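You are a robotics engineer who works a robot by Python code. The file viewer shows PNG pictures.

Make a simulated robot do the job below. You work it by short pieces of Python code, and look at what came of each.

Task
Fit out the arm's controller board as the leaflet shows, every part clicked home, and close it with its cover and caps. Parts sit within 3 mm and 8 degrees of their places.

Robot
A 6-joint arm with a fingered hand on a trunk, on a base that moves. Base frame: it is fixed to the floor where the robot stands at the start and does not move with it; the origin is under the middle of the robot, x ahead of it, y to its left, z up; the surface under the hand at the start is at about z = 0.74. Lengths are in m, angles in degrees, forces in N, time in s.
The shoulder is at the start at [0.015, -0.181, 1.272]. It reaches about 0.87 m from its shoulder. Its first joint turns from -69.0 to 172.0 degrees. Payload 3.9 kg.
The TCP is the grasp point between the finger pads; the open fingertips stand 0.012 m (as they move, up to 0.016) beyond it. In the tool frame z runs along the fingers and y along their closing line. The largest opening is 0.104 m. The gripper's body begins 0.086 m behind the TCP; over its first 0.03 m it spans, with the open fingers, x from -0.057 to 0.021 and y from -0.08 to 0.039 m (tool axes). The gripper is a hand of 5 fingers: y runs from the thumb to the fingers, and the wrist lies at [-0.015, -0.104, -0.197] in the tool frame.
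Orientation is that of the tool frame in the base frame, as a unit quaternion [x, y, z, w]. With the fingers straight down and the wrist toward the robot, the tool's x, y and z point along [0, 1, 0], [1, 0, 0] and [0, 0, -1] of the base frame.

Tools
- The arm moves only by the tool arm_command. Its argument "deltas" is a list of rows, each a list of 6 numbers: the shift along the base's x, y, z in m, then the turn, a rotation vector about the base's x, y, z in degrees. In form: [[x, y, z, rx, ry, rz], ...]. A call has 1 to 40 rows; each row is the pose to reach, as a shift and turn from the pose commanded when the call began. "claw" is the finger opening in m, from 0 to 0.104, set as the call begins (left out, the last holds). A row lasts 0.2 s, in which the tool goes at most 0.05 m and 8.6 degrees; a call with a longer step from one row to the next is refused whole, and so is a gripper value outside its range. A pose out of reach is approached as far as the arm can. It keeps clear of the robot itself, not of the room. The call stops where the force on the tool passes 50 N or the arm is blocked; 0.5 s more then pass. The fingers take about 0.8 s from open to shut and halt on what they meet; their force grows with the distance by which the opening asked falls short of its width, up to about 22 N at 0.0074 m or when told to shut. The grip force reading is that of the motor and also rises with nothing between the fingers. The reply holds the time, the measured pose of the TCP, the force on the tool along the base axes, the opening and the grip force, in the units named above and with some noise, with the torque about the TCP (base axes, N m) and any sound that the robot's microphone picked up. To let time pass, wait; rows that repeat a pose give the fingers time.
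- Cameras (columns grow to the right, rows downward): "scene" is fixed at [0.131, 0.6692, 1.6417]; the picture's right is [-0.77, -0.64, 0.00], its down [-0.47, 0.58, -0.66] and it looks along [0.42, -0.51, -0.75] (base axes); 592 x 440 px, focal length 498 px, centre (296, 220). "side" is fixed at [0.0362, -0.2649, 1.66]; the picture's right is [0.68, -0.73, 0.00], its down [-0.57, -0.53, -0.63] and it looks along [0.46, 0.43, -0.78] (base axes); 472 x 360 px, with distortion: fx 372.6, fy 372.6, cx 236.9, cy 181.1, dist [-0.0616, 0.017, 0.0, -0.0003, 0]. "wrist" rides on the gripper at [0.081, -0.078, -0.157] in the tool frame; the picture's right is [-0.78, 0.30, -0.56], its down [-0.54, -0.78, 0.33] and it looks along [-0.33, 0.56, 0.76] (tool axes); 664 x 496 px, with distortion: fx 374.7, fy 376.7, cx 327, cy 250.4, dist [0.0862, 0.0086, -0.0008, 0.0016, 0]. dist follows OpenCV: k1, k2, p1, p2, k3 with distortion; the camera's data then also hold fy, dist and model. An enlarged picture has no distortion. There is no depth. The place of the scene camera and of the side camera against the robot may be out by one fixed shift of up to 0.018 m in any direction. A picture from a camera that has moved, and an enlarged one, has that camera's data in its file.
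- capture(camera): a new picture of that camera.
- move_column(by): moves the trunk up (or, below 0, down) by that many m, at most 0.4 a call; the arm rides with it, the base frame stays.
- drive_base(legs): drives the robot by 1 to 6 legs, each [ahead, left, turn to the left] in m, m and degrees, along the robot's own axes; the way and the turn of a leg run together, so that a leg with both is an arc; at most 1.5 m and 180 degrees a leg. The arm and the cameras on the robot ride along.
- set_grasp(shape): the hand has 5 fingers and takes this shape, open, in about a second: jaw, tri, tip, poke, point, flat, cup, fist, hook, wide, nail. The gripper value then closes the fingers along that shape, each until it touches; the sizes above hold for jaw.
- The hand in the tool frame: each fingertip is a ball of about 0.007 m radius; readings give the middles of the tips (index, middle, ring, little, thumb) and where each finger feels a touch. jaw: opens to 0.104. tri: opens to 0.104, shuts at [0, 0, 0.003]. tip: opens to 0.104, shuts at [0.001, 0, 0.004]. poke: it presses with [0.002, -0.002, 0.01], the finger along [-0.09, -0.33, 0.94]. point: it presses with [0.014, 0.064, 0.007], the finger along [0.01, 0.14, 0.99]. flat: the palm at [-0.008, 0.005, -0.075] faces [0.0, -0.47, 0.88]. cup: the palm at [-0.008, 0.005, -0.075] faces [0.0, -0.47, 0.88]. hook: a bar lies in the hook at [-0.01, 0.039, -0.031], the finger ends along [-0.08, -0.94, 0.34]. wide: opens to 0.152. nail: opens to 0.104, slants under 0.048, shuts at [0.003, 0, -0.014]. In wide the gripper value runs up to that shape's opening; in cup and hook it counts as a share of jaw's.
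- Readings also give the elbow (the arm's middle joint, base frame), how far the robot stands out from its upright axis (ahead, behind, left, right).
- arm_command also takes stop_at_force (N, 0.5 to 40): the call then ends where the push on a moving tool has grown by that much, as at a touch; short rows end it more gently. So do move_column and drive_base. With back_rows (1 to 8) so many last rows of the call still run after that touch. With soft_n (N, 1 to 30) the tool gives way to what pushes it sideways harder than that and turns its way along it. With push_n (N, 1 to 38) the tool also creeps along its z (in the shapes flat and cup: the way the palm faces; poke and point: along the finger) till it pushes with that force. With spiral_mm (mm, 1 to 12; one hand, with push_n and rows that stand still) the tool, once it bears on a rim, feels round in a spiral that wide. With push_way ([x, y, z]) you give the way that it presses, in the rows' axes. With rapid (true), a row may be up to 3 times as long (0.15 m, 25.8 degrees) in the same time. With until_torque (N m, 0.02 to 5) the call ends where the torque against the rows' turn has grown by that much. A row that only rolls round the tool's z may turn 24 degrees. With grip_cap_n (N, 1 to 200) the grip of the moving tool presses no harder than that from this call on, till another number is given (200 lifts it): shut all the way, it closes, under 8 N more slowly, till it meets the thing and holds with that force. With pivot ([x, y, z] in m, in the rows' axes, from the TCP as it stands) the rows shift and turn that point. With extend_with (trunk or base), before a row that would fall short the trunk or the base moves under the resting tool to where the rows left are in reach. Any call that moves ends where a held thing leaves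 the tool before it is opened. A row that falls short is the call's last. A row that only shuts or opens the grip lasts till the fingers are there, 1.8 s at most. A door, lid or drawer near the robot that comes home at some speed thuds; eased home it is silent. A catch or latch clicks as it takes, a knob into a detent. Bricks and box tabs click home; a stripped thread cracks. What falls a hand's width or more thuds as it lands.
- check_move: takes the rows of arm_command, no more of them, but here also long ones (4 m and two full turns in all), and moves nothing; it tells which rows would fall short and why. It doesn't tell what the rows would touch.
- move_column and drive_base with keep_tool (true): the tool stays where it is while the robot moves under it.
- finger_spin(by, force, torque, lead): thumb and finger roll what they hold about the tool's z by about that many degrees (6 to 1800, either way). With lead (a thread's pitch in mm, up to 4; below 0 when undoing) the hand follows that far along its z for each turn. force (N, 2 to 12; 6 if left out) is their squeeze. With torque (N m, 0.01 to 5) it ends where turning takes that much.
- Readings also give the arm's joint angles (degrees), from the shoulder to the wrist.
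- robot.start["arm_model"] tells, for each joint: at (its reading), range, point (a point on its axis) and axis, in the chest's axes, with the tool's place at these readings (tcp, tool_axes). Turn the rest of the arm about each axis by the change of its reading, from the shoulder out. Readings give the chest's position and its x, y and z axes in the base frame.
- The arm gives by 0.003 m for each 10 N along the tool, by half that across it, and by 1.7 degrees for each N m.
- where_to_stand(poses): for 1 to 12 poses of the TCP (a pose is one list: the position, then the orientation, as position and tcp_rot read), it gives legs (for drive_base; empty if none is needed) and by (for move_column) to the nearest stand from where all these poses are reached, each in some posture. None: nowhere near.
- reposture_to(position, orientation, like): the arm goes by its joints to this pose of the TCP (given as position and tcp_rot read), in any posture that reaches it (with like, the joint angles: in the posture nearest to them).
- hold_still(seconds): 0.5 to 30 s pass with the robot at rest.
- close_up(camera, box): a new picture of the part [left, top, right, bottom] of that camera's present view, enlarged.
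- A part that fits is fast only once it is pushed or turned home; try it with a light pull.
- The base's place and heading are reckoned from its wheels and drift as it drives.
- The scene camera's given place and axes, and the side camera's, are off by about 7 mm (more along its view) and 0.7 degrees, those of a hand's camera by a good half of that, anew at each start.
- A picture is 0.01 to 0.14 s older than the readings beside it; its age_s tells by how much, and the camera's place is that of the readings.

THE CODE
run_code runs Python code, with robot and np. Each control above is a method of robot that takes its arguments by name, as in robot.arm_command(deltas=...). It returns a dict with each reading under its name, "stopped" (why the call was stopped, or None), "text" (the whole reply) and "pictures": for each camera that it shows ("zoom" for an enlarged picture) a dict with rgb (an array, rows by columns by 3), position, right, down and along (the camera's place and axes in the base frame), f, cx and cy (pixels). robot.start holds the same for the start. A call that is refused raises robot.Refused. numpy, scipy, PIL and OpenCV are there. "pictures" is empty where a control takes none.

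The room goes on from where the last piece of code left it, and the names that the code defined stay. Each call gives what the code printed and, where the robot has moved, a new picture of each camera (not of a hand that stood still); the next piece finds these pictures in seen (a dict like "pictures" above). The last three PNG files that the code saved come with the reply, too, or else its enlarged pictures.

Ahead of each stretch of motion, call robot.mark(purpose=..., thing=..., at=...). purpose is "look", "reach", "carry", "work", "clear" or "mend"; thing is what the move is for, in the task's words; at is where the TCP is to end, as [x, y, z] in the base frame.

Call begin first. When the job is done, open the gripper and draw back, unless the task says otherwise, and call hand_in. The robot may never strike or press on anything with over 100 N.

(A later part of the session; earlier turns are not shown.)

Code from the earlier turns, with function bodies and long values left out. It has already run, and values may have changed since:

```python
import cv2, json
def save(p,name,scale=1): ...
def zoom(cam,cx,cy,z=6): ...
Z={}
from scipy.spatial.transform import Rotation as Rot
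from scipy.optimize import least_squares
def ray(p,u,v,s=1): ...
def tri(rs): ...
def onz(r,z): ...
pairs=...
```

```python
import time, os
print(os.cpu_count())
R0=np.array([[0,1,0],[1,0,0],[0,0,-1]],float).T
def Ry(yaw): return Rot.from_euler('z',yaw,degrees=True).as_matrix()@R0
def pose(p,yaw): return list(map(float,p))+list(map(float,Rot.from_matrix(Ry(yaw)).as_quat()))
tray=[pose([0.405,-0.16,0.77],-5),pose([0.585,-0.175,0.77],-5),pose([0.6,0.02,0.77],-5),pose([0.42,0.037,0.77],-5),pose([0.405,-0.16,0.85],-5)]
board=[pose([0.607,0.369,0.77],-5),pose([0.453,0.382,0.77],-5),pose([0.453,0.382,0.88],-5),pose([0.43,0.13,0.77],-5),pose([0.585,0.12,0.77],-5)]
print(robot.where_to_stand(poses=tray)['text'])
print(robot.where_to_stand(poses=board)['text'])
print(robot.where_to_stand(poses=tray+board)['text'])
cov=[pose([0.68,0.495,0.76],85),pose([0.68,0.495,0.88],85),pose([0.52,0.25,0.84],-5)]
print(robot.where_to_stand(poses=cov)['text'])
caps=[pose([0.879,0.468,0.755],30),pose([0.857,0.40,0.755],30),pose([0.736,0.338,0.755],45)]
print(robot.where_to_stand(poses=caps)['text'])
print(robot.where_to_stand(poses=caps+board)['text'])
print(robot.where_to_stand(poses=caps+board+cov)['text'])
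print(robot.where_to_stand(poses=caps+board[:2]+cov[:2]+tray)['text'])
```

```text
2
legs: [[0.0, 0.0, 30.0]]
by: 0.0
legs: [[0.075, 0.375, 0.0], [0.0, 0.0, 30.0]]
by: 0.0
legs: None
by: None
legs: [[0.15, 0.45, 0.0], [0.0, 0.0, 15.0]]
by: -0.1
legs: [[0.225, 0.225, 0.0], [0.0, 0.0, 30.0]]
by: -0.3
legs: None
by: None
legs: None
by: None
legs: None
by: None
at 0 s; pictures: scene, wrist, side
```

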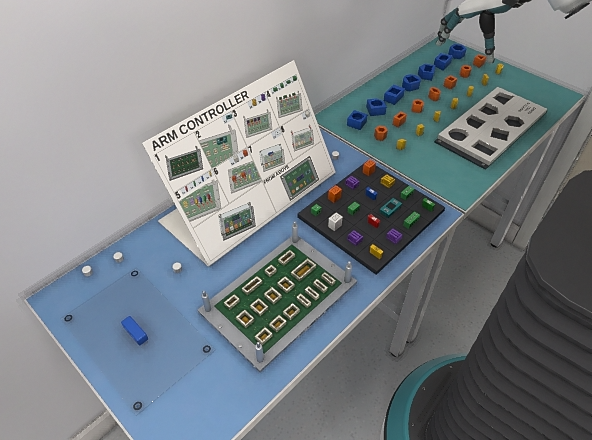

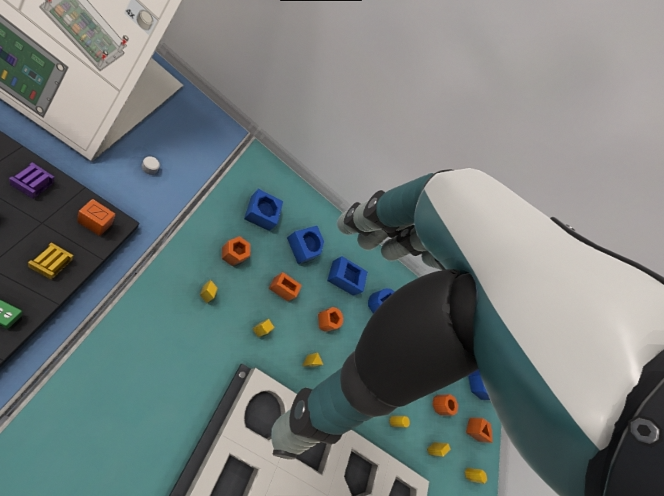

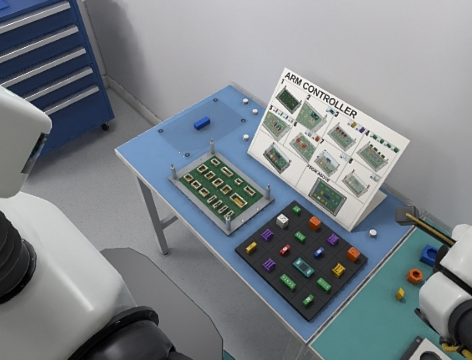

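```python
AM=robot.start['arm_model']
q0=np.array(AM['at']);RNG=np.array(AM['range']);PT=np.array(AM['point']);AX=np.array(AM['axis'])
tcp0=np.array(AM['tcp']);TA0=np.array(AM['tool_axes']).T
u_,_,v_=np.linalg.svd(TA0);TA0=u_@v_
IDX=[0,1,3,4,5,6]
def rodr(a,t):
    a=a/np.linalg.norm(a);K=np.array([[0,-a[2],a[1]],[a[2],0,-a[0]],[-a[1],a[0],0]])
    return np.eye(3)+np.sin(t)*K+(1-np.cos(t))*K@K
def fk(q,full=False):
    R=np.eye(3);t=np.zeros(3);P=[];A=[]
    for i in IDX:
        P.append(R@PT[i]+t);A.append(R@AX[i])
        Ri=rodr(AX[i],np.radians(q[i]-q0[i]));ti=PT[i]-Ri@PT[i]
        t=R@ti+t;R=R@Ri
    p=R@tcp0+t;Rt=R@TA0
    return (p,Rt,np.array(P),np.array(A)) if full else (p,Rt)
def ik(p,R,q,it=60,clip=True):
    q=np.array(q,float)
    for _ in range(it):
        pp,RR,P,A=fk(q,True)
        e=np.r_[p-pp,0.3*Rot.from_matrix(R@RR.T).as_rotvec()]
        if np.linalg.norm(e)<1e-5:break
        J=np.vstack([np.cross(A,pp-P).T,0.3*A.T])
        dq=np.linalg.solve(J.T@J+1e-4*np.eye(6),J.T@e)
        m=np.abs(dq).max()
        if m>0.4:dq*=0.4/m
        q[IDX]+=np.degrees(dq)
        if clip:q=np.clip(q,RNG[:,0],RNG[:,1])
    return q,np.linalg.norm(e)
CH0=np.array(robot.start['chest position']);CA0=np.array(robot.start['chest axes']).T
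def tochest(p,R,stand):
    bx,by,h,dz=stand
    Rb=Rot.from_euler('z',h,degrees=True).as_matrix()
    c=np.array([bx,by,0])+Rb@(CH0+[0,0,dz]);Rc=Rb@CA0
    return Rc.T@(np.array(p)-c),Rc.T@R
for st in [(0,0,0,0),(0,0,30,0),(0,0.2,0,-0.1),(0.05,0.3,0,-0.1),(0.05,0.25,15,-0.1),(0.05,0.2,30,-0.1),(0.05,0.3,0,-0.2)]:
    print(st)
    for P in tray[:4]+board[:2]+board[3:]:
        q,e=ik(*tochest(P[:3],Rot.from_quat(P[3:]).as_matrix(),st),q0)
        print('  ',np.round(P[:3],2),np.round(q,0),round(e,4), fk(q,True)[2][2].round(2))
```

```text
(0, 0, 0, 0)
   [ 0.4  -0.16  0.77] [-66. 147.   0. 117.  -7. -58. 172.] 0.2325 [ 0.3  -0.36  0.09]
   [ 0.58 -0.18  0.77] [-66. 147.   0.  86.  -7. -28. 172.] 0.2857 [ 0.3  -0.36  0.09]
   [0.6  0.02 0.77] [-66. 147.   0.  99.  13. -38. 172.] 0.451 [ 0.3  -0.36  0.09]
   [0.42 0.04 0.77] [-66. 147.   0. 125.  13. -58. 172.] 0.3873 [ 0.3  -0.36  0.09]
   [0.61 0.37 0.77] [-66. 147.   0. 112.  20. -37. 172.] 0.7303 [ 0.3  -0.36  0.09]
   [0.45 0.38 0.77] [-66. 147.   0. 127.  15. -50. 172.] 0.6744 [ 0.3  -0.36  0.09]
   [0.43 0.13 0.77] [-66. 147.   0. 126.  15. -54. 172.] 0.4599 [ 0.3  -0.36  0.09]
   [0.58 0.12 0.77] [-66. 147.   0. 107.  19. -41. 172.] 0.5247 [ 0.3  -0.36  0.09]
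(0, 0, 30, 0)
   [ 0.4  -0.16  0.77] [-66. 119.   0. 127. -15. -71. 163.] 0.2263 [ 0.2  -0.47  0.04]
   [ 0.58 -0.18  0.77] [-66. 128.   0.  96.  -7. -36. 168.] 0.171 [ 0.24 -0.44  0.06]
   [0.6  0.02 0.77] [-66. 147.   0.  95.  18. -36. 172.] 0.2127 [ 0.3  -0.36  0.09]
   [0.42 0.04 0.77] [-66. 147.   0. 123.  18. -60. 172.] 0.1968 [ 0.3  -0.36  0.09]
   [0.61 0.37 0.77] [-66. 147.   0.  89.  49. -28. 172.] 0.5437 [ 0.3  -0.36  0.09]
   [0.45 0.38 0.77] [-66. 147.   0. 108.  33. -34. 172.] 0.487 [ 0.3  -0.36  0.09]
   [0.43 0.13 0.77] [-66. 147.   0. 119.  24. -50. 172.] 0.2558 [ 0.3  -0.36  0.09]
   [0.58 0.12 0.77] [-66. 147.   0.  96.  28. -35. 172.] 0.2829 [ 0.3  -0.36  0.09]
(0, 0.2, 0, -0.1)
   [ 0.4  -0.16  0.77] [-60. 115.   0. 113. -13. -29. 130.] 0.0 [ 0.17 -0.48  0.05]
   [ 0.58 -0.18  0.77] [-66. 147.   0.  72. -36.  -4. 172.] 0.0826 [ 0.3  -0.36  0.09]
   [0.6  0.02 0.77] [-66. 147.   0.  89.  -4. -19. 172.] 0.1914 [ 0.3  -0.36  0.09]
   [0.42 0.04 0.77] [-66. 147.   0. 124.  -2. -50. 171.] 0.1214 [ 0.3  -0.36  0.09]
   [0.61 0.37 0.77] [-66. 147.   0. 111.  17. -33. 172.] 0.5218 [ 0.3  -0.36  0.09]
   [0.45 0.38 0.77] [-66. 147.   0. 130.  10. -47. 172.] 0.4486 [ 0.3  -0.36  0.09]
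   [0.43 0.13 0.77] [-66. 147.   0. 127.   6. -52. 172.] 0.2238 [ 0.3  -0.36  0.09]
   [0.58 0.12 0.77] [-66. 147.   0. 101.   7. -30. 172.] 0.2874 [ 0.3  -0.36  0.09]
(0.05, 0.3, 0, -0.1)
   [ 0.4  -0.16  0.77] [-40.  77.   0. 116.  37. -30.  47.] 0.074 [ 0.02 -0.5  -0.07]
   [ 0.58 -0.18  0.77] [-66. 128.   0.  81.  19.  -4. 115.] 0.0642 [ 0.24 -0.44  0.06]
   [0.6  0.02 0.77] [-66. 147.   0.  89. -18. -17. 172.] 0.0582 [ 0.3  -0.36  0.09]
   [0.42 0.04 0.77] [-66. 130.   0. 126. -12. -49. 144.] 0.007 [ 0.25 -0.43  0.06]
   [0.61 0.37 0.77] [-66. 147.   0. 114.  14. -37. 172.] 0.4096 [ 0.3  -0.36  0.09]
   [0.45 0.38 0.77] [-66. 147.   0. 134.   9. -53. 172.] 0.3452 [ 0.3  -0.36  0.09]
   [0.43 0.13 0.77] [-66. 147.   0. 130.  -4. -57. 168.] 0.0894 [ 0.3  -0.36  0.09]
   [0.58 0.12 0.77] [-66. 147.   0. 102.  -2. -30. 172.] 0.1533 [ 0.3  -0.36  0.09]
(0.05, 0.25, 15, -0.1)
   [ 0.4  -0.16  0.77] [-60.  69.   0. 118.  -2. -28.  85.] 0.152 [-0.05 -0.49 -0.08]
   [ 0.58 -0.18  0.77] [-19.  67.   0.  99.  40. -43.  42.] 0.0 [ 0.03 -0.48 -0.13]
   [0.6  0.02 0.77] [-65. 134.   0. 105.   0. -32. 151.] 0.0 [ 0.26 -0.42  0.07]
   [0.42 0.04 0.77] [-66. 111.   0. 136. -11. -63. 135.] 0.0285 [ 0.16 -0.49  0.02]
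   [0.61 0.37 0.77] [-66. 147.   0. 111.  24. -34. 172.] 0.3387 [ 0.3  -0.36  0.09]
   [0.45 0.38 0.77] [-66. 147.   0. 132.  14. -48. 172.] 0.2905 [ 0.3  -0.36  0.09]
   [0.43 0.13 0.77] [-66. 147.   0. 137.   2. -68. 167.] 0.0568 [ 0.3  -0.36  0.09]
   [0.58 0.12 0.77] [-66. 147.   0. 111.   8. -38. 164.] 0.0477 [ 0.3  -0.36  0.09]
(0.05, 0.2, 30, -0.1)
   [ 0.4  -0.16  0.77] [-66.  72.   0. 129. -47. -56. 141.] 0.2321 [-0.04 -0.49 -0.07]
   [ 0.58 -0.18  0.77] [-61.  91.   0. 102.  24. -16.  93.] 0.1807 [ 0.06 -0.51 -0.02]
   [0.6  0.02 0.77] [-58. 108.   0. 116.   8. -46. 131.] 0.0 [ 0.14 -0.49  0.03]
   [0.42 0.04 0.77] [-66.  95.   0. 142. -14. -74. 133.] 0.0699 [ 0.08 -0.51 -0.01]
   [0.61 0.37 0.77] [-66. 147.   0. 108.  37. -33. 172.] 0.2752 [ 0.3  -0.36  0.09]
   [0.45 0.38 0.77] [-66. 147.   0. 129.  21. -43. 172.] 0.2446 [ 0.3  -0.36  0.09]
   [0.43 0.13 0.77] [-66. 141.   0. 143.   6. -79. 171.] 0.0822 [ 0.29 -0.38  0.08]
   [0.58 0.12 0.77] [-65. 137.   0. 119.  13. -49. 157.] 0.0 [ 0.27 -0.4   0.08]
(0.05, 0.3, 0, -0.2)
   [ 0.4  -0.16  0.77] [-13.  71.   0. 132.  68. -61.  26.] 0.2229 [ 0.04 -0.49 -0.11]
   [ 0.58 -0.18  0.77] [-52. 125.   0.  90.  37.  -3.  92.] 0.0 [ 0.21 -0.45  0.1 ]
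   [0.6  0.02 0.77] [-54. 147.   0. 103.   7. -16. 146.] 0.0125 [ 0.28 -0.36  0.14]
   [0.42 0.04 0.77] [-44. 112.   0. 142.  11. -52. 109.] 0.0 [ 0.15 -0.48  0.07]
   [0.61 0.37 0.77] [-58. 147.   0. 118.   7. -30. 172.] 0.3544 [ 0.29 -0.36  0.13]
   [0.45 0.38 0.77] [-52. 147.   0. 139.   1. -48. 172.] 0.2777 [ 0.28 -0.36  0.15]
   [0.43 0.13 0.77] [-49. 147.   0. 142.   5. -50. 156.] 0.0425 [ 0.27 -0.36  0.16]
   [0.58 0.12 0.77] [-53. 147.   0. 111.   6. -23. 164.] 0.1282 [ 0.28 -0.36  0.14]
at 0 s; pictures: none, as the robot has not moved
```

```python
AXn=AX.copy()
for i in IDX: AXn[i]/=np.linalg.norm(AX[i])
def fkv(Q):
    n=len(Q);R=np.tile(np.eye(3),(n,1,1));t=np.zeros((n,3));P=[];A=[]
    for i in IDX:
        P.append(R@PT[i]+t);A.append(R@AXn[i])
        a=AXn[i];K=np.array([[0,-a[2],a[1]],[a[2],0,-a[0]],[-a[1],a[0],0]])
        th=np.radians(Q[:,i]-q0[i])[:,None,None]
        Ri=np.eye(3)+np.sin(th)*K+(1-np.cos(th))*(K@K);ti=PT[i]-Ri@PT[i]
        t=np.einsum('nij,nj->ni',R,ti)+t;R=R@Ri
    return R@tcp0+t,R@TA0,np.stack(P,1),np.stack(A,1)
def ikv(p,R,Q,it=40):
    Q=Q.copy()
    for _ in range(it):
        pp,RR,P,A=fkv(Q)
        e=np.c_[p-pp,0.3*Rot.from_matrix(R@RR.transpose(0,2,1)).as_rotvec()]
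        J=np.concatenate([np.cross(A,pp[:,None]-P),0.3*A],2).transpose(0,2,1)
        JT=J.transpose(0,2,1)
        dq=np.linalg.solve(JT@J+3e-5*np.eye(6),(JT@e[:,:,None]))[:,:,0]
        m=np.abs(dq).max(1,keepdims=True);dq*=np.minimum(1,0.5/np.maximum(m,1e-9))
        Q[:,IDX]+=np.degrees(dq)
        Q=np.clip(Q,RNG[:,0],RNG[:,1])
    return Q,np.linalg.norm(e,axis=1)
rng=np.random.default_rng(0)
def wsmap(yaw,dz,z=0.78,ns=14):
    xs=np.arange(0.85,0.24,-0.05);ys=np.arange(0.35,-0.76,-0.05)
    G=np.array([[x,y,z] for x in xs for y in ys])
    pc=(G-CH0-[0,0,dz])@CA0;Rc=CA0.T@Ry(yaw)
    seeds=rng.uniform(RNG[:,0],RNG[:,1],(ns,7));seeds[0]=q0
    seeds[1]=[-20,20,0,70,60,-20,0];seeds[2]=[20,40,0,90,90,-50,0];seeds[3]=[20,20,0,60,-90,50,0]
    Q,e=ikv(np.repeat(pc,ns,0),np.tile(Rc,(len(G)*ns,1,1)),np.tile(seeds,(len(G),1)))
    Q=Q.reshape(len(G),ns,7);e=e.reshape(len(G),ns)
    print('yaw',yaw,'dz',dz,' y from 0.35 to -0.75')
    for i,x in enumerate(xs):
        s=''
        for j in range(len(ys)):
            k=i*len(ys)+j;ok=e[k]<1e-3
            if not ok.any(): s+='  . '
            else:
                s+='%4d'%Q[k][ok][:,1].max()
        print('%.2f'%x,s)
print('     '+''.join('%4d'%round(y*100) for y in np.arange(0.35,-0.76,-0.05)))
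for yaw in (0,45,90):
    for dz in (0,-0.15,-0.3): wsmap(yaw,dz)
```

```text
.   .   .   .   .   .   .   .   .   . 
0.25   .   .   .   .   .   .   .   .   .   .   .   .   .   .   .   .   .   .   .   .   .   .   . 
yaw 45 dz 0  y from 0.35 to -0.75
0.85   .   .   .   .   .   .   .   .   .   .   .   .   .   .   .   .   .   .   .   .   .   .   . 
0.80   .   .   .   .   .   .   .   .   .   .   .   .   .   .   .   .   .   .   .   .   .   .   . 
0.75   .   .   .   .   .   .   .   .   .   .   .   .   .   .   .   .   .   .   .   .   .   .   . 
0.70   .   .   .   .   .   .   .   .   .   .   .   .   .   .   .   .   .   .   .   .   .   .   . 
0.65   .   .   .   .   .   .   .   .   .   -4   0  .   .   .   .   .   .   .   .   .   .   .   . 
0.60   .   .   .   .   .  -13  -9  -4   0   5  10  14  18  22  .   .   .   .   .   .   .   .   . 
0.55   .   .   .   .   .   .  -10  -4   0   6  11  17  21  25  29  31  .   .   .   .   .   .   . 
0.50   .   .   .   .   .   .   .   -5   0   7  13  19  25  29  33  36  37  .   .   .   .   .   . 
0.45   .   .   .   .   .   .   .   -6   1   8  16  23  29  33  37  40  42  43  .   .   .   .   . 
0.40   .   .   .   .   .   .   .   -7   1  10  18  26  33  39  43  46  48  49  49  .   .   .   . 
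0.35   .   .   .   .   .   .   .   -9   1  12  22  31  38  44  49  54  58  58  57  53  .   .   . 
0.30   .   .   .   .   .   .   .  -10   1  14  25  35  44  51  57  67  71  70  66  61  .   .   . 
0.25   .   .   .   .   .   .   .  -12   1  16  29  41  51  59  72  92  91  85  77  69  59  .   . 
yaw 45 dz -0.15  y from 0.35 to -0.75
0.85   .   .   .   .   .   .   .   .   .   .   .   .   .   .   .   .   .   .   .   .   .   .   . 
0.80   .   .   .   .   .   .   .   .   .   .   .   .   .   .   .   .   .   .   .   .   .   .   . 
0.75   .   .   .   .   .   .   .   .   .   .   .   .   .   .   .   .   .   .   .   .   .   .   . 
0.70   .   .   .   .   .   .   .   .   -9   4   0  .   .   .   .   .   .   .   .   .   .   .   . 
0.65   .   .   .   .  -17  .   -9  -4   0   5  10  15  20  23  19  .   .   .   .   .   .   .   . 
0.60   .   .   .   .   .   .   .   -5   0   7  12  18  23  27  31  34  29  .   .   .   .   .   . 
0.55   .   .   .   .   .   .   .   -6   1   8  15  21  27 146 140  39  41  42  .   .   .   .   . 
0.50   .   .   .   .   .   .   .   -7   1  10  18  26  32 141 132 128 126  49  49  .   .   .   . 
0.45   .   .   .   .   .   .   .   -9   1  12  22  31  39 145 119  54 115 115  56  51  .   .   . 
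0.40   .   .   .   .   .   .   .   .    2  15  27  38 143 136 105 100  99 102  70  63  .   .   . 
0.35   .   .   .   .   .   .   .   .    2  18 145 132 131  91  .   .   .   .   .   99  67  .   . 
0.30   .   .   .   .   .   .   .   .    3  23 129 102  .   .   .   .   .   .   .   .   83  .   . 
0.25   .   .   .   .   .   .   .   .   .   29  .  100  .   .   .   .   .   .   .   .   .   75  . 
yaw 45 dz -0.3  y from 0.35 to -0.75
0.85   .   .   .   .   .   .   .   .   .   .   .   .   .   .   .   .   .   .   .   .   .   .   . 
0.80   .   .   .   .   .   .   .   .   .   .   .   .   .   .   .   .   .   .   .   .   .   .   . 
0.75   .   .   .   .   .   .   .   .   .   .   .   .   .   .   .   .   .   .   .   .   .   .   . 
0.70   .   .   .   .   .   .   -8  -3   0   5  10  14   9  .   .   .   .   .   .   .   .   .   . 
0.65   .   .   .   .   .   .   -9  -4   0   6  11  16  21  25  29  23  .   .   .   .   .   .   . 
0.60   .   .   .   .   .   .   .   -5   1   7  14  20  25  30 143 140  39  .   .   .   .   .   . 
0.55   .   .   .   .   .   .   .   -6   1   9  16  23 146 140 135 132 144  46  .   .   .   .   . 
0.50   .   .   .   .   .   .   .   -8   1  10  20  28 137 130 125 122  53 121 122  .   .   .   . 
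0.45   .   .   .   .   .   .   .   .   .   13  24 146 127 119 113 126 123 109 112 116  .   .   . 
0.40   .   .   .   .   .   .   .   .   .   .   29 132 136 102  .   .   .   .   96 105  64  .   . 
0.35   .   .   .   .   .   .   .   .   .   .  136 118  .   .   .   .   .   .   .   .  101  .   . 
0.30   .   .   .   .   .   .   .   .   .   .  134  .   .   .   .   .   .   .   .   .   .   74  . 
0.25   .   .   .   .   .   .   .   .   .   .   .   .   .   .   .   .   .   .   .   .   .   89  . 
yaw 90 dz 0  y from 0.35 to -0.75
0.85   .   .   .   .   .   .   .   .   .   .   .   .   .   .   .   .   .   .   .   .   .   .   . 
0.80   .   .   .   .   .   .   .   .   .   .   .   .   .   .   .   .   .   .   .   .   .   .   . 
0.75   .   .   .   .   .   .   .   .   .   .   .   .   .   .   .   .   .   .   .   .   .   .   . 
0.70   .   .   .   .   .   .   .   .   .   .   .   .   .   .   .   .   .   .   .   .   .   .   . 
0.65   .   .   .   .   .   .   .   .   .   .   .   .   .   .   .   .   .   .   .   .   .   .   . 
0.60   .   .   .   .   .   .   .   .   .   .   .   .   .   .   .   .   .   .   .   .   .   .   . 
0.55   .   .   .   .   .   .   -7  -2   1   6  10  15  11  .   .   .   .   .   .   .   .   .   . 
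0.50   .   .   .   .  -17 -12  -8  -3   2   7  12  17  21  25  22  .   .   .   .   .   .   .   . 
0.45   .   .   .   .  -19 -14  -9  -3   2   8  14  19  24  29  32  35  .   .   .   .   .   .   . 
0.40   .   .   .   .   .  -17 -10  -4   3   9  16  22  28  32  36  39  41  .   .   .   .   .   . 
0.35   .   .   .   .   .  -20 -12  -4   3  11  19  26  32  37  41  44  46  47  .   .   .   .   . 
0.30   .   .   .   .   .   .  -14  -5   4  13  22  30  37  42  47  51  53  53  51  .   .   .   . 
0.25   .   .   .   .   .   .  -17  -6   4  15  25  34  42  49  58  63  64  62  59  51  .   .   . 
yaw 90 dz -0.15  y from 0.35 to -0.75
0.85   .   .   .   .   .   .   .   .   .   .   .   .   .   .   .   .   .   .   .   .   .   .   . 
0.80   .   .   .   .   .   .   .   .   .   .   .   .   .   .   .   .   .   .   .   .   .   .   . 
0.75   .   .   .   .   .   .   .   .   .   .   .   .   .   .   .   .   .   .   .   .   .   .   . 
0.70   .   .   .   .   .   .   .   .   .   .   .   .   .   .   .   .   .   .   .   .   .   .   . 
0.65   .   .   .   .   .   .   .   .   .   .   .   .   .   .   .   .   .   .   .   .   .   .   . 
0.60   .   .   .   .   .  -21  -7  -2   2   6  11  15  11  .   .   .   .   .   .   .   .   .   . 
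0.55   .   .   .  -21 -17 -13  -8  -3   2   7  13  18  22  26  30  .   .   .   .   .   .   .   . 
0.50   .   .   .   .  -21 -15 -10  -3   2   9  15  21  26  30  34  37  33  .   .   .   .   .   . 
0.45   .   .   .   .   .  -19 -12  -4   3  10  17  24 143 138 134  43  45  46  .   .   .   .   . 
0.40   .   .   .   .   .   .  -14  -5   3  12  21 144 135 129 124 122 121  52  52  .   .   .   . 
0.35   .   .   .   .   .   .   .   .    4  14  25 134 124 117 112 110  67 111  60  50  .   .   . 
0.30   .   .   .   .   .   .   .   .   .   17  30 123 112  81  92  .   88 107 103  66  .   .   . 
0.25   .   .   .   .   .   .   .   .   .   22 125 111  83  .   .   .   .   .   .   98  .   .   . 
yaw 90 dz -0.3  y from 0.35 to -0.75
0.85   .   .   .   .   .   .   .   .   .   .   .   .   .   .   .   .   .   .   .   .   .   .   . 
0.80   .   .   .   .   .   .   .   .   .   .   .   .   .   .   .   .   .   .   .   .   .   .   . 
0.75   .   .   .   .   .   .   .   .   .   .   .   .   .   .   .   .   .   .   .   .   .   .   . 
0.70   .   .   .   .   .   .   .   .   .   .   .   .   .   .   .   .   .   .   .   .   .   .   . 
0.65   .   .   .   .   .   .   .   .   .   .   .   .   .   .   .   .   .   .   .   .   .   .   . 
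0.60   .   .   .   .   .  -12  -7  -2   2   7  12  16  21  .   .   .   .   .   .   .   .   .   . 
0.55   .   .   .   .  -19 -14  -9  -3   2  .   .   .   .   .  145  35  .   .   .   .   .   .   . 
0.50   .   .   .   .  -22 -17  .   .   .   .   .   .   .  142 138 136 135  .   .   .   .   .   . 
0.45   .   .   .   .   .   .   .   .   .   .   .  146 139 134 130 127 126 127  .   .   .   .   . 
0.40   .   .   .   .   .   .   .   .   .   .   .  138 130 123 119 116 116 117 119  .   .   .   . 
0.35   .   .   .   .   .   .   .   .   .   .  140 128 117  70 121 113 112 116  .  114  .   .   . 
0.30   .   .   .   .   .   .   .   .   .   .  129  62 125  .   .   .   .   .   86 112  .   .   . 
0.25   .   .   .   .   .   .   .   .   .  136 117  80  .   .   .   .   .   .   .   .  101  .   .
at 0 s; pictures: none, as the robot has not moved
```

```python
def allsol(p,R,stand,ns=120):
    pc,Rc=tochest(p,R,stand)
    S=rng.uniform(RNG[:,0],RNG[:,1],(ns,7))
    Q,e=ikv(np.tile(pc,(ns,1)),np.tile(Rc,(ns,1,1)),S,60)
    out=[]
    for q in Q[e<2e-4]:
        if not any(np.abs(q-o).max()<4 for o in out): out.append(q)
    return out
for dz in (0.08,0,-0.15):
  for p in ([0.45,-0.1,0.78],[0.45,-0.3,0.78],[0.45,-0.5,0.78],[0.6,-0.3,0.78]):
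    print(dz,p)
    for q in allsol(p,Ry(0),(0,0,0,dz)): print('    ',q.round(0),'elbow',fk(q,True)[2][2].round(2))
wsmap(0,0.0,ns=20);wsmap(0,-0.1,ns=20)
```

```text
0.08 [0.45, -0.1, 0.78]
     [  1. -19.   0.  83. -21. -46.   3.] elbow [ 0.07 -0.07 -0.31]
0.08 [0.45, -0.3, 0.78]
     [   2.   27.    0.   77. -147.   42.  171.] elbow [ 0.08 -0.33 -0.29]
     [  1.  11.   0.  86.  11. -49.  -1.] elbow [ 0.08 -0.24 -0.32]
0.08 [0.45, -0.5, 0.78]
     [ 10.  34.   0.  63.  48. -41. -22.] elbow [ 0.12 -0.36 -0.26]
     [  13.   39.    0.   39. -102.   35.  123.] elbow [ 0.13 -0.38 -0.24]
0.08 [0.6, -0.3, 0.78]
     [ 34.   7.   0.  41.  12. -37.  -9.] elbow [ 0.25 -0.22 -0.25]
     [  36.   18.    0.   29. -144.   31.  149.] elbow [ 0.25 -0.28 -0.24]
0 [0.45, -0.1, 0.78]
0 [0.45, -0.3, 0.78]
     [ -0.  14.   0. 102.  12. -63.   3.] elbow [ 0.07 -0.26 -0.32]
0 [0.45, -0.5, 0.78]
     [  3.  42.   0.  81.  47. -49.  -8.] elbow [ 0.08 -0.4  -0.24]
     [   6.   48.    0.   59. -108.   42.  145.] elbow [ 0.09 -0.43 -0.21]
0 [0.6, -0.3, 0.78]
     [ 29.   8.   0.  64.  10. -55.  -4.] elbow [ 0.22 -0.23 -0.27]
     [  30.   21.    0.   55. -152.   50.  164.] elbow [ 0.22 -0.3  -0.25]
-0.15 [0.45, -0.1, 0.78]
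-0.15 [0.45, -0.3, 0.78]
     [  7.  21.   0. 122.  18. -89.  11.] elbow [ 0.11 -0.3  -0.3 ]
     [   7.   48.    0.  110. -138.   73. -165.] elbow [ 0.1  -0.42 -0.21]
     [-53. 128.   0. 118.  -1. -28. 129.] elbow [ 0.22 -0.44  0.1 ]
-0.15 [0.45, -0.5, 0.78]
     [  -0.   70.    0.   79. -101.   48.  166.] elbow [ 0.07 -0.49 -0.11]
     [-45. 105.   0.  84. -38.  10. 142.] elbow [ 0.12 -0.5   0.04]
     [-41. 102.   0. 101.  52. -14.  51.] elbow [ 0.11 -0.5   0.04]
     [ -5.  67.   0. 102.  58. -52.  14.] elbow [ 0.06 -0.48 -0.13]
-0.15 [0.6, -0.3, 0.78]
     [ 33.  11.   0.  86.  11. -81.  -1.] elbow [ 0.24 -0.24 -0.25]
yaw 0 dz 0.0  y from 0.35 to -0.75
0.85   .   .   .   .   .   .   .   .   .   .   .   .   .   .   .   .   .   .   .   .   .   .   . 
0.80   .   .   .   .   .   .   .   .   .   .   .   .   .   .   .   .   .   .   .   .   .   .   . 
0.75   .   .   .   .   .   .   .   .   .   .   .   .   .   .   .   .   .   .   .   .   .   .   . 
0.70   .   .   .   .   .   .   .   .   .   .   .   .   .   .   .   .   .   .   .   .   .   .   . 
0.65   .   .   .   .   .   .   .  -20 -17 -12  -7  -2  14  18  21  .   .   .   .   .   .   .   . 
0.60   .   .   .   .   .   .   .   .  -19 -14  -9  -3  16  21  25  28  30  .   .   .   .   .   . 
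0.55   .   .   .   .   .   .   .   .   .  -17 -10  -4   2  24  29  33  35  37  32  .   .   .   . 
0.50   .   .   .   .   .   .   .   .   .  -20 -12  -4   3  11  34  38  41  42  43  39  .   .   . 
0.45   .   .   .   .   .   .   .   .   .   .  -15  -5   4  13  22  44  47  48  48  47  .   .   . 
0.40   .   .   .   .   .   .   .   .   .   .  -17  -6   4  16  27  36  54  55  54  53  52  .   . 
0.35   .   .   .   .   .   .   .   .   .   .  -20  -7   5  19  54  43  62  62  62  62  60  .   . 
0.30   .   .   .   .   .   .   .   .   .   .   .   -9   6  22  37  51  61  70  73  75  69  62  . 
0.25   .   .   .   .   .   .   .   .   .   .   .  -10   7  25  43  61  .   .   .   .   79  69  . 
yaw 0 dz -0.1  y from 0.35 to -0.75
0.85   .   .   .   .   .   .   .   .   .   .   .   .   .   .   .   .   .   .   .   .   .   .   . 
0.80   .   .   .   .   .   .   .   .   .   .   .   .   .   .   .   .   .   .   .   .   .   .   . 
0.75   .   .   .   .   .   .   .   .   .   .   .   .   .   .   .   .   .   .   .   .   .   .   . 
0.70   .   .   .   .   .   .   .  -20 -16 -12  -7  -2  13  18  21  .   .   .   .   .   .   .   . 
0.65   .   .   .   .   .   .   .   .  -20 -14  -9  -3  16  21  25  29  31  .   .   .   .   .   . 
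0.60   .   .   .   .   .   .   .   .   .  -17 -11  -4   2  25  30  34  37  38  32  .   .   .   . 
0.55   .   .   .   .   .   .   .   .   .  -21 -13  -4   3  12  19  40  43  45  45  40  .   .   . 
0.50   .   .   .   .   .   .   .   .   .   .  -16  -6   4 142  24 139 140 133  52  52  46  .   . 
0.45   .   .   .   .   .   .   .   .   .   .  -19  23 144 134 125 120 132  62 126  59  56  .   . 
0.40   .   .   .   .   .   .   .   .   .   .   .   28 136 122 111 101 116  95  94 116  68  61  . 
0.35   .   .   .   .   .   .   .   .   .   .   .   35 125 108  88  .   .   .   .   .   97  73  . 
0.30   .   .   .   .   .   .   .   .   .   .   .   42  64  89  .   .   .   .   .   .   .   93  71
0.25   .   .   .   .   .   .   .   .   .   .   .   .   78  .   .   .   .   .   .   .   .   .   81
at 0 s; pictures: none, as the robot has not moved
```

```python
SZ={'scene':(592,440),'side':(472,360),'wrist':(664,496)}
def mosaic(cam,box,z=6,rep=1):
    W,H=SZ[cam];w,h=W/z,H/z
    l,t,r,b=box
    nx=max(1,int(np.ceil((r-l-w)/(w*0.85)))+1);ny=max(1,int(np.ceil((b-t-h)/(h*0.85)))+1)
    xs=np.linspace(l+w/2,r-w/2,nx) if nx>1 else [(l+r)/2]
    ys=np.linspace(t+h/2,b-h/2,ny) if ny>1 else [(t+b)/2]
    T=[zoom(cam,x,y,z) for y in ys for x in xs for _ in range(rep)]
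    f=float(np.median([p['f'] for p in T]))
    x0=min(-p['cx']/p['f'] for p in T);x1=max((p['rgb'].shape[1]-p['cx'])/p['f'] for p in T)
    y0=min(-p['cy']/p['f'] for p in T);y1=max((p['rgb'].shape[0]-p['cy'])/p['f'] for p in T)
    cx,cy=-x0*f,-y0*f;Wm,Hm=int((x1-x0)*f),int((y1-y0)*f)
    acc=np.zeros((Hm,Wm,3),np.float32);wt=np.zeros((Hm,Wm),np.float32)
    for p in T:
        s=f/p['f'];hh,ww=p['rgb'].shape[:2]
        M=np.array([[s,0,cx-s*p['cx']+0.5*s-0.5],[0,s,cy-s*p['cy']+0.5*s-0.5]])
        m=np.minimum.outer(np.minimum(np.arange(hh),np.arange(hh)[::-1]),np.minimum(np.arange(ww),np.arange(ww)[::-1])).astype(np.float32)
        m=np.clip((m-2)/25,0,1)**2
        mw=cv2.warpAffine(m,M,(Wm,Hm))
        acc+=cv2.warpAffine(p['rgb'].astype(np.float32),M,(Wm,Hm),flags=cv2.INTER_CUBIC,borderMode=cv2.BORDER_REPLICATE)*mw[...,None];wt+=mw
    out={k:np.mean([p[k] for p in T],0) for k in('position','right','down','along')}
    out.update(f=f,cx=cx,cy=cy,rgb=np.clip(acc/np.maximum(wt,1e-6)[...,None],0,255).astype(np.uint8),cam=cam)
    return out
t0=time.time()
M0={}
M0['scene']=mosaic('scene',[50,140,460,425])
M0['side']=mosaic('side',[145,85,392,330])
M0['wrist']=mosaic('wrist',[0,130,190,350],z=4)
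print(time.time()-t0,[M0[k]['rgb'].shape for k in M0])
import pickle;pickle.dump(M0,open('M0.pkl','wb'))
save(M0['scene'],'a.png',0.55);save(M0['side'],'b.png',0.75);save(M0['wrist'],'c.png',1)
```

```text
62.01685690879822 [(1709, 2459, 3), (1465, 1485, 3), (884, 754, 3)]
at 0 s; pictures: a.png, b.png, c.png
```

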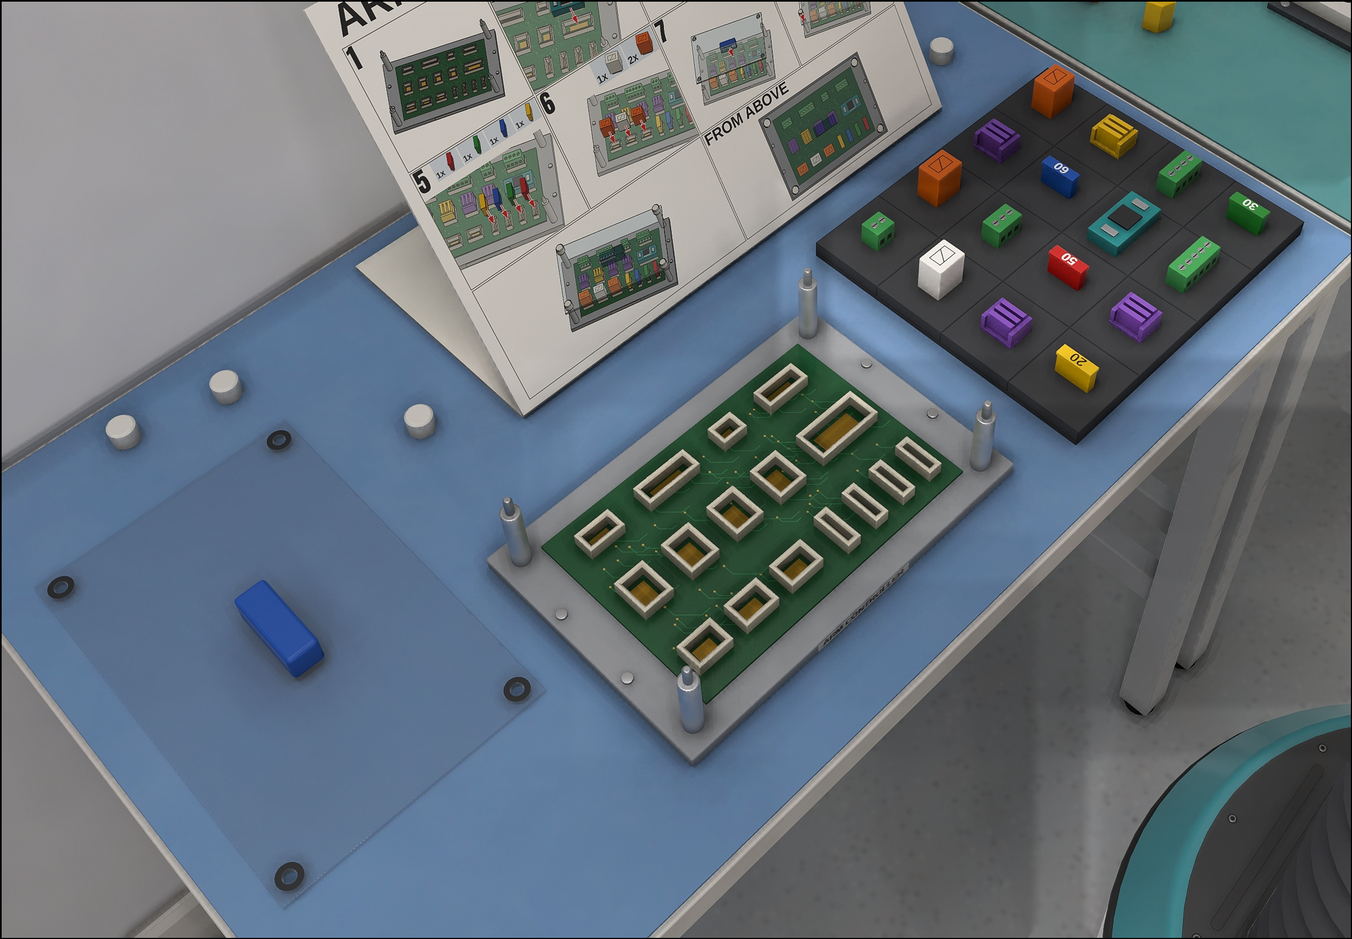

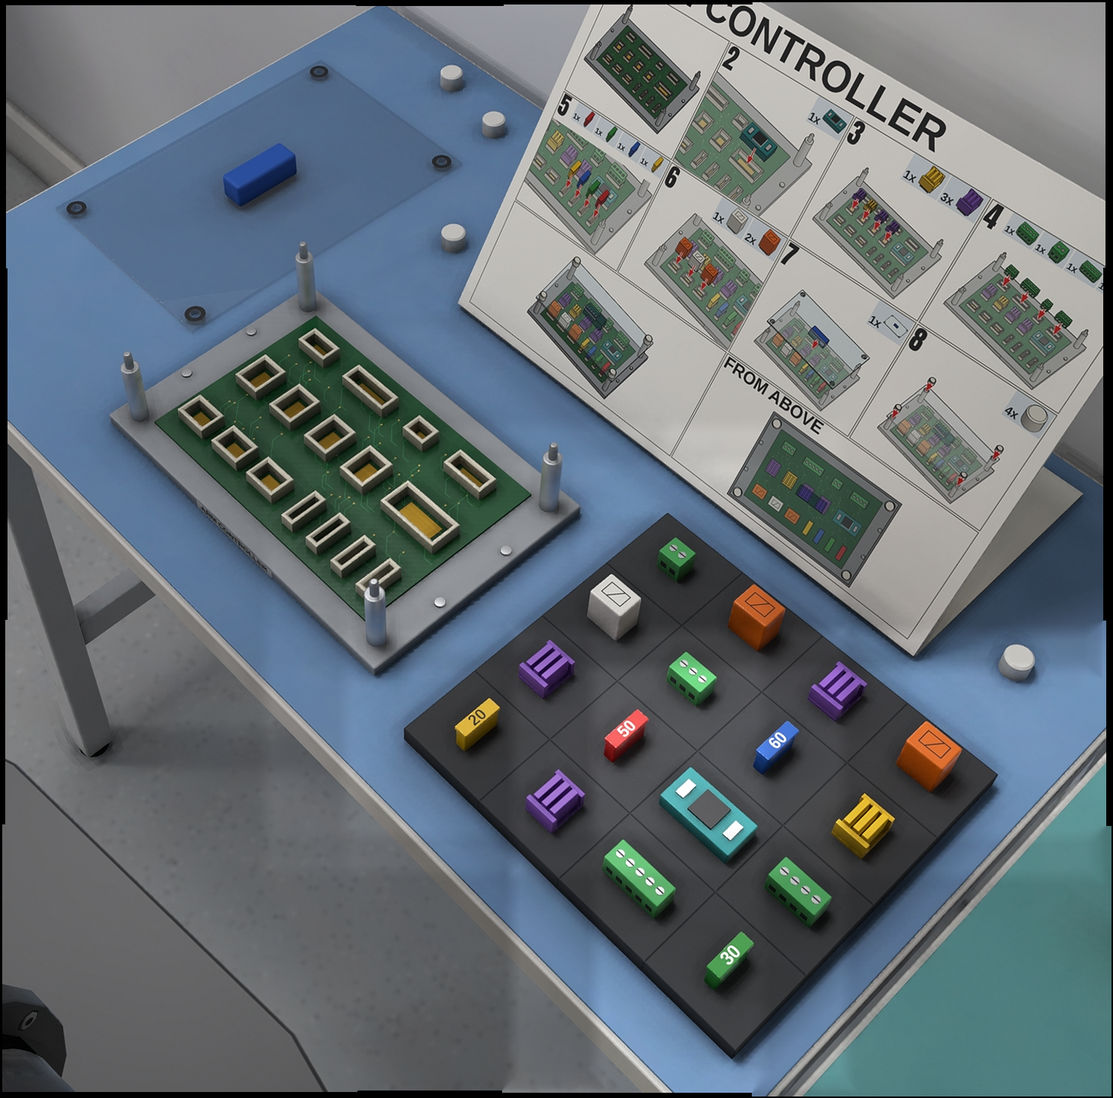

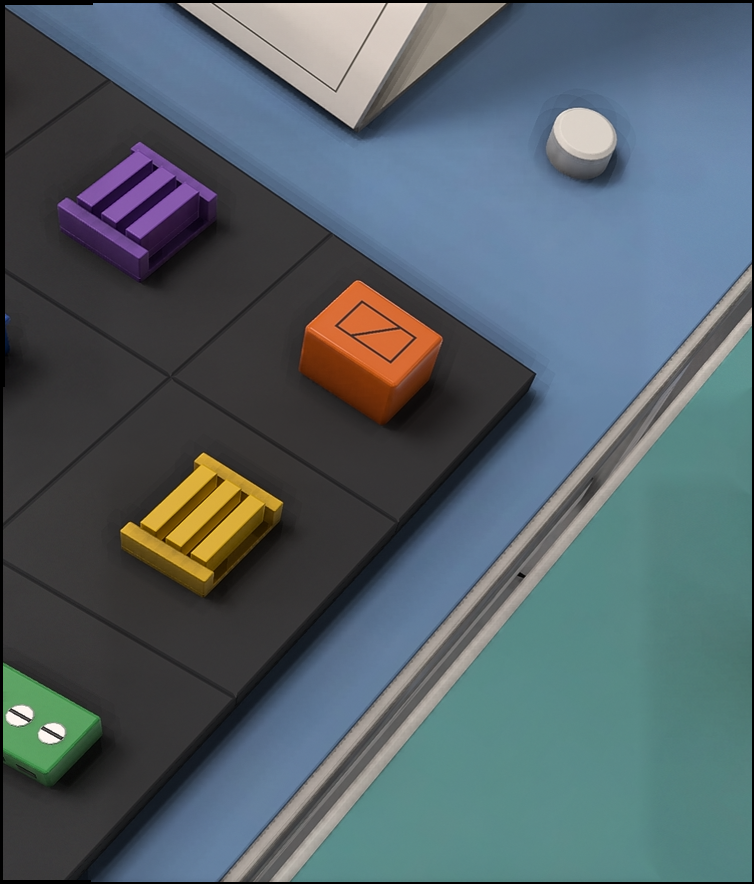

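```python
def cam_of(p,d=None):
    "returns (o,R(3x3 cols right,down,along),f,cx,cy), d= 6-vector correction in camera's own axes"
    R=np.c_[p['right'],p['down'],p['along']];u,_,v=np.linalg.svd(R);R=u@v
    o=np.array(p['position'],float)
    if d is not None:
        o=o+R@d[:3];R=R@Rot.from_rotvec(d[3:6]).as_matrix()
    return o,R,p['f'],p['cx'],p['cy']
def proj(c,X):
    o,R,f,cx,cy=c;Y=(np.asarray(X,float)-o)@R
    return np.stack([cx+f*Y[...,0]/Y[...,2],cy+f*Y[...,1]/Y[...,2]],-1)
def cray(c,uv):
    o,R,f,cx,cy=c;d=R@np.array([(uv[0]-cx)/f,(uv[1]-cy)/f,1]);return o,d/np.linalg.norm(d)
obs=[]
def add(name,view,cam,uv,s): obs.append((name,view,cam,np.array(uv,float)/s))
for k,(a,b) in {'postNL':((460,742),(106,177)),'postNR':((1063,210),(658,686)),'scrL1':((211,632),(383,128)),'scrL2':((343,760),(238,220)),'scrR1':((821,130),(955,617)),'scrR2':((953,231),(806,733)),'pcbFL':((171,498),(529,92)),'pcbFR':((685,92),(1011,493)),'pcbNL':((499,812),(166,330))}.items():
    add(k,Z['board'],'scene',a,2);add(k,Z['sboard'],'side',b,2.5)
for k,(a,b) in {'trFL':((63,437),(557,15)),'trNR':((1127,391),(665,873)),'trNL':((632,851),(135,360)),'cpu':((736,380),(624,488)),'white':((336,464),(473,144)),'or':((584,72),(982,381)),'trC':((599,413),(608,397)),'trG1':((580,228),(843,412)),'trG2':((722,314),(745,521))}.items():
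    add(k,Z['tray'],'scene',a,2);add(k,Z['stray'],'side',b,2.5)
for k,(a,b) in {'hFR':((563,120),(968,433)),'hFL':((219,352),(695,232)),'hNL':((580,808),(153,536)),'hNR':((939,513),(418,771)),'cap1':((314,99),(991,234)),'cap2':((477,27),(1085,338)),'cap3':((784,81),(995,590)),'postFL':((924,215),(659,616))}.items():
    add(k,Z['cover'],'scene',a,2);add(k,Z['scover'],'side',b,2.5)
add('cap4',Z['stray'],'side',(1117,244),2.5);add('cap4',Z['w0'],'wrist',(876,157),2);add('or',Z['w0'],'wrist',(563,454),2);add('trG1',Z['w0'],'wrist',(259,520),2)
add('trFR',Z['w0'],'wrist',(803,516),2);add('trFR',Z['stray'],'side',(1084,433),2.5)
names=sorted({o[0] for o in obs})
X0={n:tri([cray(cam_of(o[1]),o[3]) for o in obs if o[0]==n])[0] for n in names}
groups=[['postNL','postNR','postFL'],['scrL1','scrL2','scrR1','scrR2'],['pcbFL','pcbFR','pcbNL'],['trFL','trNR','trNL','trC','trG1','trG2','trFR'],['hFR','hFL','hNL','hNR'],['cap1','cap2','cap3','cap4'],['white','or']]
def res(x):
    D={'scene':x[:6],'side':x[6:12],'wrist':x[12:18]};sh=x[18:21]
    X=dict(zip(names,x[21:].reshape(-1,3)));r=[]
    for n,v,c,uv in obs: r+=list((proj(cam_of(v,D[c]),X[n])-uv)/0.7)
    for g in groups:
        z=np.array([X[n][2] for n in g]);r+=list((z-z.mean())/0.0002)
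    for c in('scene','side'):
        R=cam_of(M0[c])[1];r+=list((D[c][:3]-R.T@sh)/[0.004,0.004,0.007])+list(D[c][3:]/np.radians(0.4))
    r+=list(D['wrist'][:3]/0.003)+list(D['wrist'][3:]/np.radians(0.25))+list(sh/0.01)
    return np.array(r)
s=least_squares(res,np.r_[np.zeros(21),np.concatenate([X0[n] for n in names])],x_scale=0.001)
x=s.x;DC={'scene':x[:6],'side':x[6:12],'wrist':x[12:18]};XP=dict(zip(names,x[21:].reshape(-1,3)))
print(s.cost,np.abs(s.fun[:2*len(obs)]).max(),x[18:21]);print(DC)
for n in names:print(n,XP[n])
def ang(a,b): d=XP[b]-XP[a];return np.degrees(np.arctan2(d[1],d[0])),np.linalg.norm(d)
for a,b in [('pcbNL','pcbFL'),('pcbFR','pcbFL'),('postNR','postNL'),('postNL','postFL'),('trNL','trFL'),('trNR','trNL'),('hNR','hFR'),('hNL','hFL'),('hFR','hFL'),('hNR','hNL')]:print(a,b,ang(a,b))
```

```text
10.623713538751048 1.2951403548303884 [ 0.0012  0.004  -0.0074]
{'scene': array([-0.0023,  0.0084,  0.0005, -0.0043, -0.0046,  0.0009]), 'side': array([-0.0003,  0.0011,  0.0134,  0.0027, -0.002 ,  0.0057]), 'wrist': array([ 0.0006,  0.0001, -0.0005, -0.0024,  0.0003,  0.0007])}
cap1 [0.8869 0.4786 0.7556]
cap2 [0.8651 0.412  0.7557]
cap3 [0.7422 0.3476 0.7556]
cap4 [ 0.6956 -0.1693  0.7556]
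cpu [ 0.4736 -0.0905  0.7684]
hFL [0.8202 0.5722 0.746 ]
hFR [0.805  0.4165 0.746 ]
hNL [0.568 0.596 0.746]
hNR [0.5531 0.4404 0.746 ]
or [ 0.5872 -0.1661  0.7865]
pcbFL [0.6082 0.3655 0.753 ]
pcbFR [0.5883 0.1399 0.753 ]
pcbNL [0.4586 0.3787 0.7529]
postFL [0.6121 0.3784 0.8168]
postNL [0.4568 0.3916 0.8167]
postNR [0.4348 0.1402 0.8168]
scrL1 [0.565  0.3905 0.7526]
scrL2 [0.5051 0.3957 0.7526]
scrR1 [0.5421 0.1229 0.7526]
scrR2 [0.482  0.1283 0.7526]
trC [ 0.5065 -0.0613  0.7542]
trFL [0.6375 0.0608 0.7542]
trFR [ 0.6152 -0.2013  0.7542]
trG1 [ 0.561  -0.1305  0.7542]
trG2 [ 0.4998 -0.1274  0.7541]
trNL [0.3985 0.0816 0.7542]
trNR [ 0.3754 -0.1814  0.7542]
white [0.5445 0.0367 0.7864]
pcbNL pcbFL (np.float64(-5.032349261529199), np.float64(0.15020415193559453))
pcbFR pcbFL (np.float64(84.94879197915401), np.float64(0.22649561499749024))
postNR postNL (np.float64(84.99413221631265), np.float64(0.25244225411729854))
postNL postFL (np.float64(-4.853301958261965), np.float64(0.15586959424969002))
trNL trFL (np.float64(-4.9854675268965964), np.float64(0.23995754875423433))
trNR trNL (np.float64(84.99094363704505), np.float64(0.2640275147885835))
hNR hFR (np.float64(-5.420526124621172), np.float64(0.25300679501925005))
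hNL hFL (np.float64(-5.402182973033162), np.float64(0.2533309783470423))
hFR hFL (np.float64(84.41903113559282), np.float64(0.15645980976840543))
hNR hNL (np.float64(84.53772112564033), np.float64(0.1563781343763795))
at 0 s; pictures: none, as the robot has not moved
```

```python
YAW=-5.0
RW=Rot.from_euler('z',YAW,degrees=True).as_matrix()
OW=(XP['postFL']+XP['postNR'])/2;OW[2]=0
print(OW)
def W2B(X): return np.asarray(X,float)@RW.T+OW
def B2W(X): return (np.asarray(X,float)-OW)@RW
for n in names:print(n,(B2W(XP[n])*1000).round(1))
def camW(c): o,R,f,cx,cy=c;return B2W(o),RW.T@R,f,cx,cy
CW={k:camW(cam_of(M0[k],DC[k])) for k in M0}
def ortho(img,c,z,xr,yr,ppm=4000,grid=0.01):
    nx=int((xr[1]-xr[0])*ppm);ny=int((yr[1]-yr[0])*ppm)
    xs=xr[1]-(np.arange(nx)+.5)/ppm;ys=yr[1]-(np.arange(ny)+.5)/ppm
    G=np.stack(np.broadcast_arrays(xs[:,None],ys[None,:],z),-1)
    uv=(proj(c,G)-0.5).astype(np.float32)
    o=cv2.remap(img,uv[...,0],uv[...,1],cv2.INTER_CUBIC)
    if grid:
        for v in np.arange(np.ceil(xr[0]/grid),xr[1]/grid):
            r=int((xr[1]-v*grid)*ppm);cv2.line(o,(0,r),(8,r),(255,255,0),1);cv2.putText(o,'%d'%round(v*grid*1000),(10,r+4),0,0.35,(255,255,0),1)
        for v in np.arange(np.ceil(yr[0]/grid),yr[1]/grid):
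            r=int((yr[1]-v*grid)*ppm);cv2.line(o,(r,0),(r,8),(255,255,0),1);cv2.putText(o,'%d'%round(v*grid*1000),(r-12,20),0,0.35,(255,255,0),1)
    return o
a=ortho(M0['scene']['rgb'],CW['scene'],0.762,(-0.1,0.1),(-0.15,0.15));b=ortho(M0['side']['rgb'],CW['side'],0.762,(-0.1,0.1),(-0.15,0.15))
save(a,'a.png');save(b,'b.png');save((a//2+b//2),'c.png')
```

```text
[0.5235 0.2593 0.    ]
cap1 [343.  250.1 755.6]
cap2 [327.  181.9 755.7]
cap3 [210.2 107.  755.6]
cap4 [ 208.9 -412.   755.6]
cpu [ -19.2 -352.8  768.4]
hFL [268.4 337.6 746. ]
hFR [266.8 181.1 746. ]
hNL [ 15.  339.3 746. ]
hNR [ 13.8 183.  746. ]
or [ 100.6 -418.3  786.5]
pcbFL [ 75.2 113.2 753. ]
pcbFR [  75.  -113.3  753. ]
pcbNL [-75.  113.3 752.9]
postFL [ 77.9 126.4 816.8]
postNL [-77.9 126.  816.7]
postNR [ -77.9 -126.4  816.8]
scrL1 [ 30.  134.3 752.6]
scrL2 [-30.2 134.3 752.6]
scrR1 [  30.5 -134.3  752.6]
scrR2 [ -29.9 -134.1  752.6]
trC [  11.1 -320.8  754.2]
trFL [ 130.9 -187.8  754.2]
trFR [ 131.5 -450.9  754.2]
trG1 [  71.4 -385.   754.2]
trG2 [  10.2 -387.2  754.1]
trNL [-109.  -187.9  754.2]
trNR [-109.1 -451.9  754.2]
white [  40.4 -219.9  786.4]
at 0 s; pictures: a.png, b.png, c.png
```

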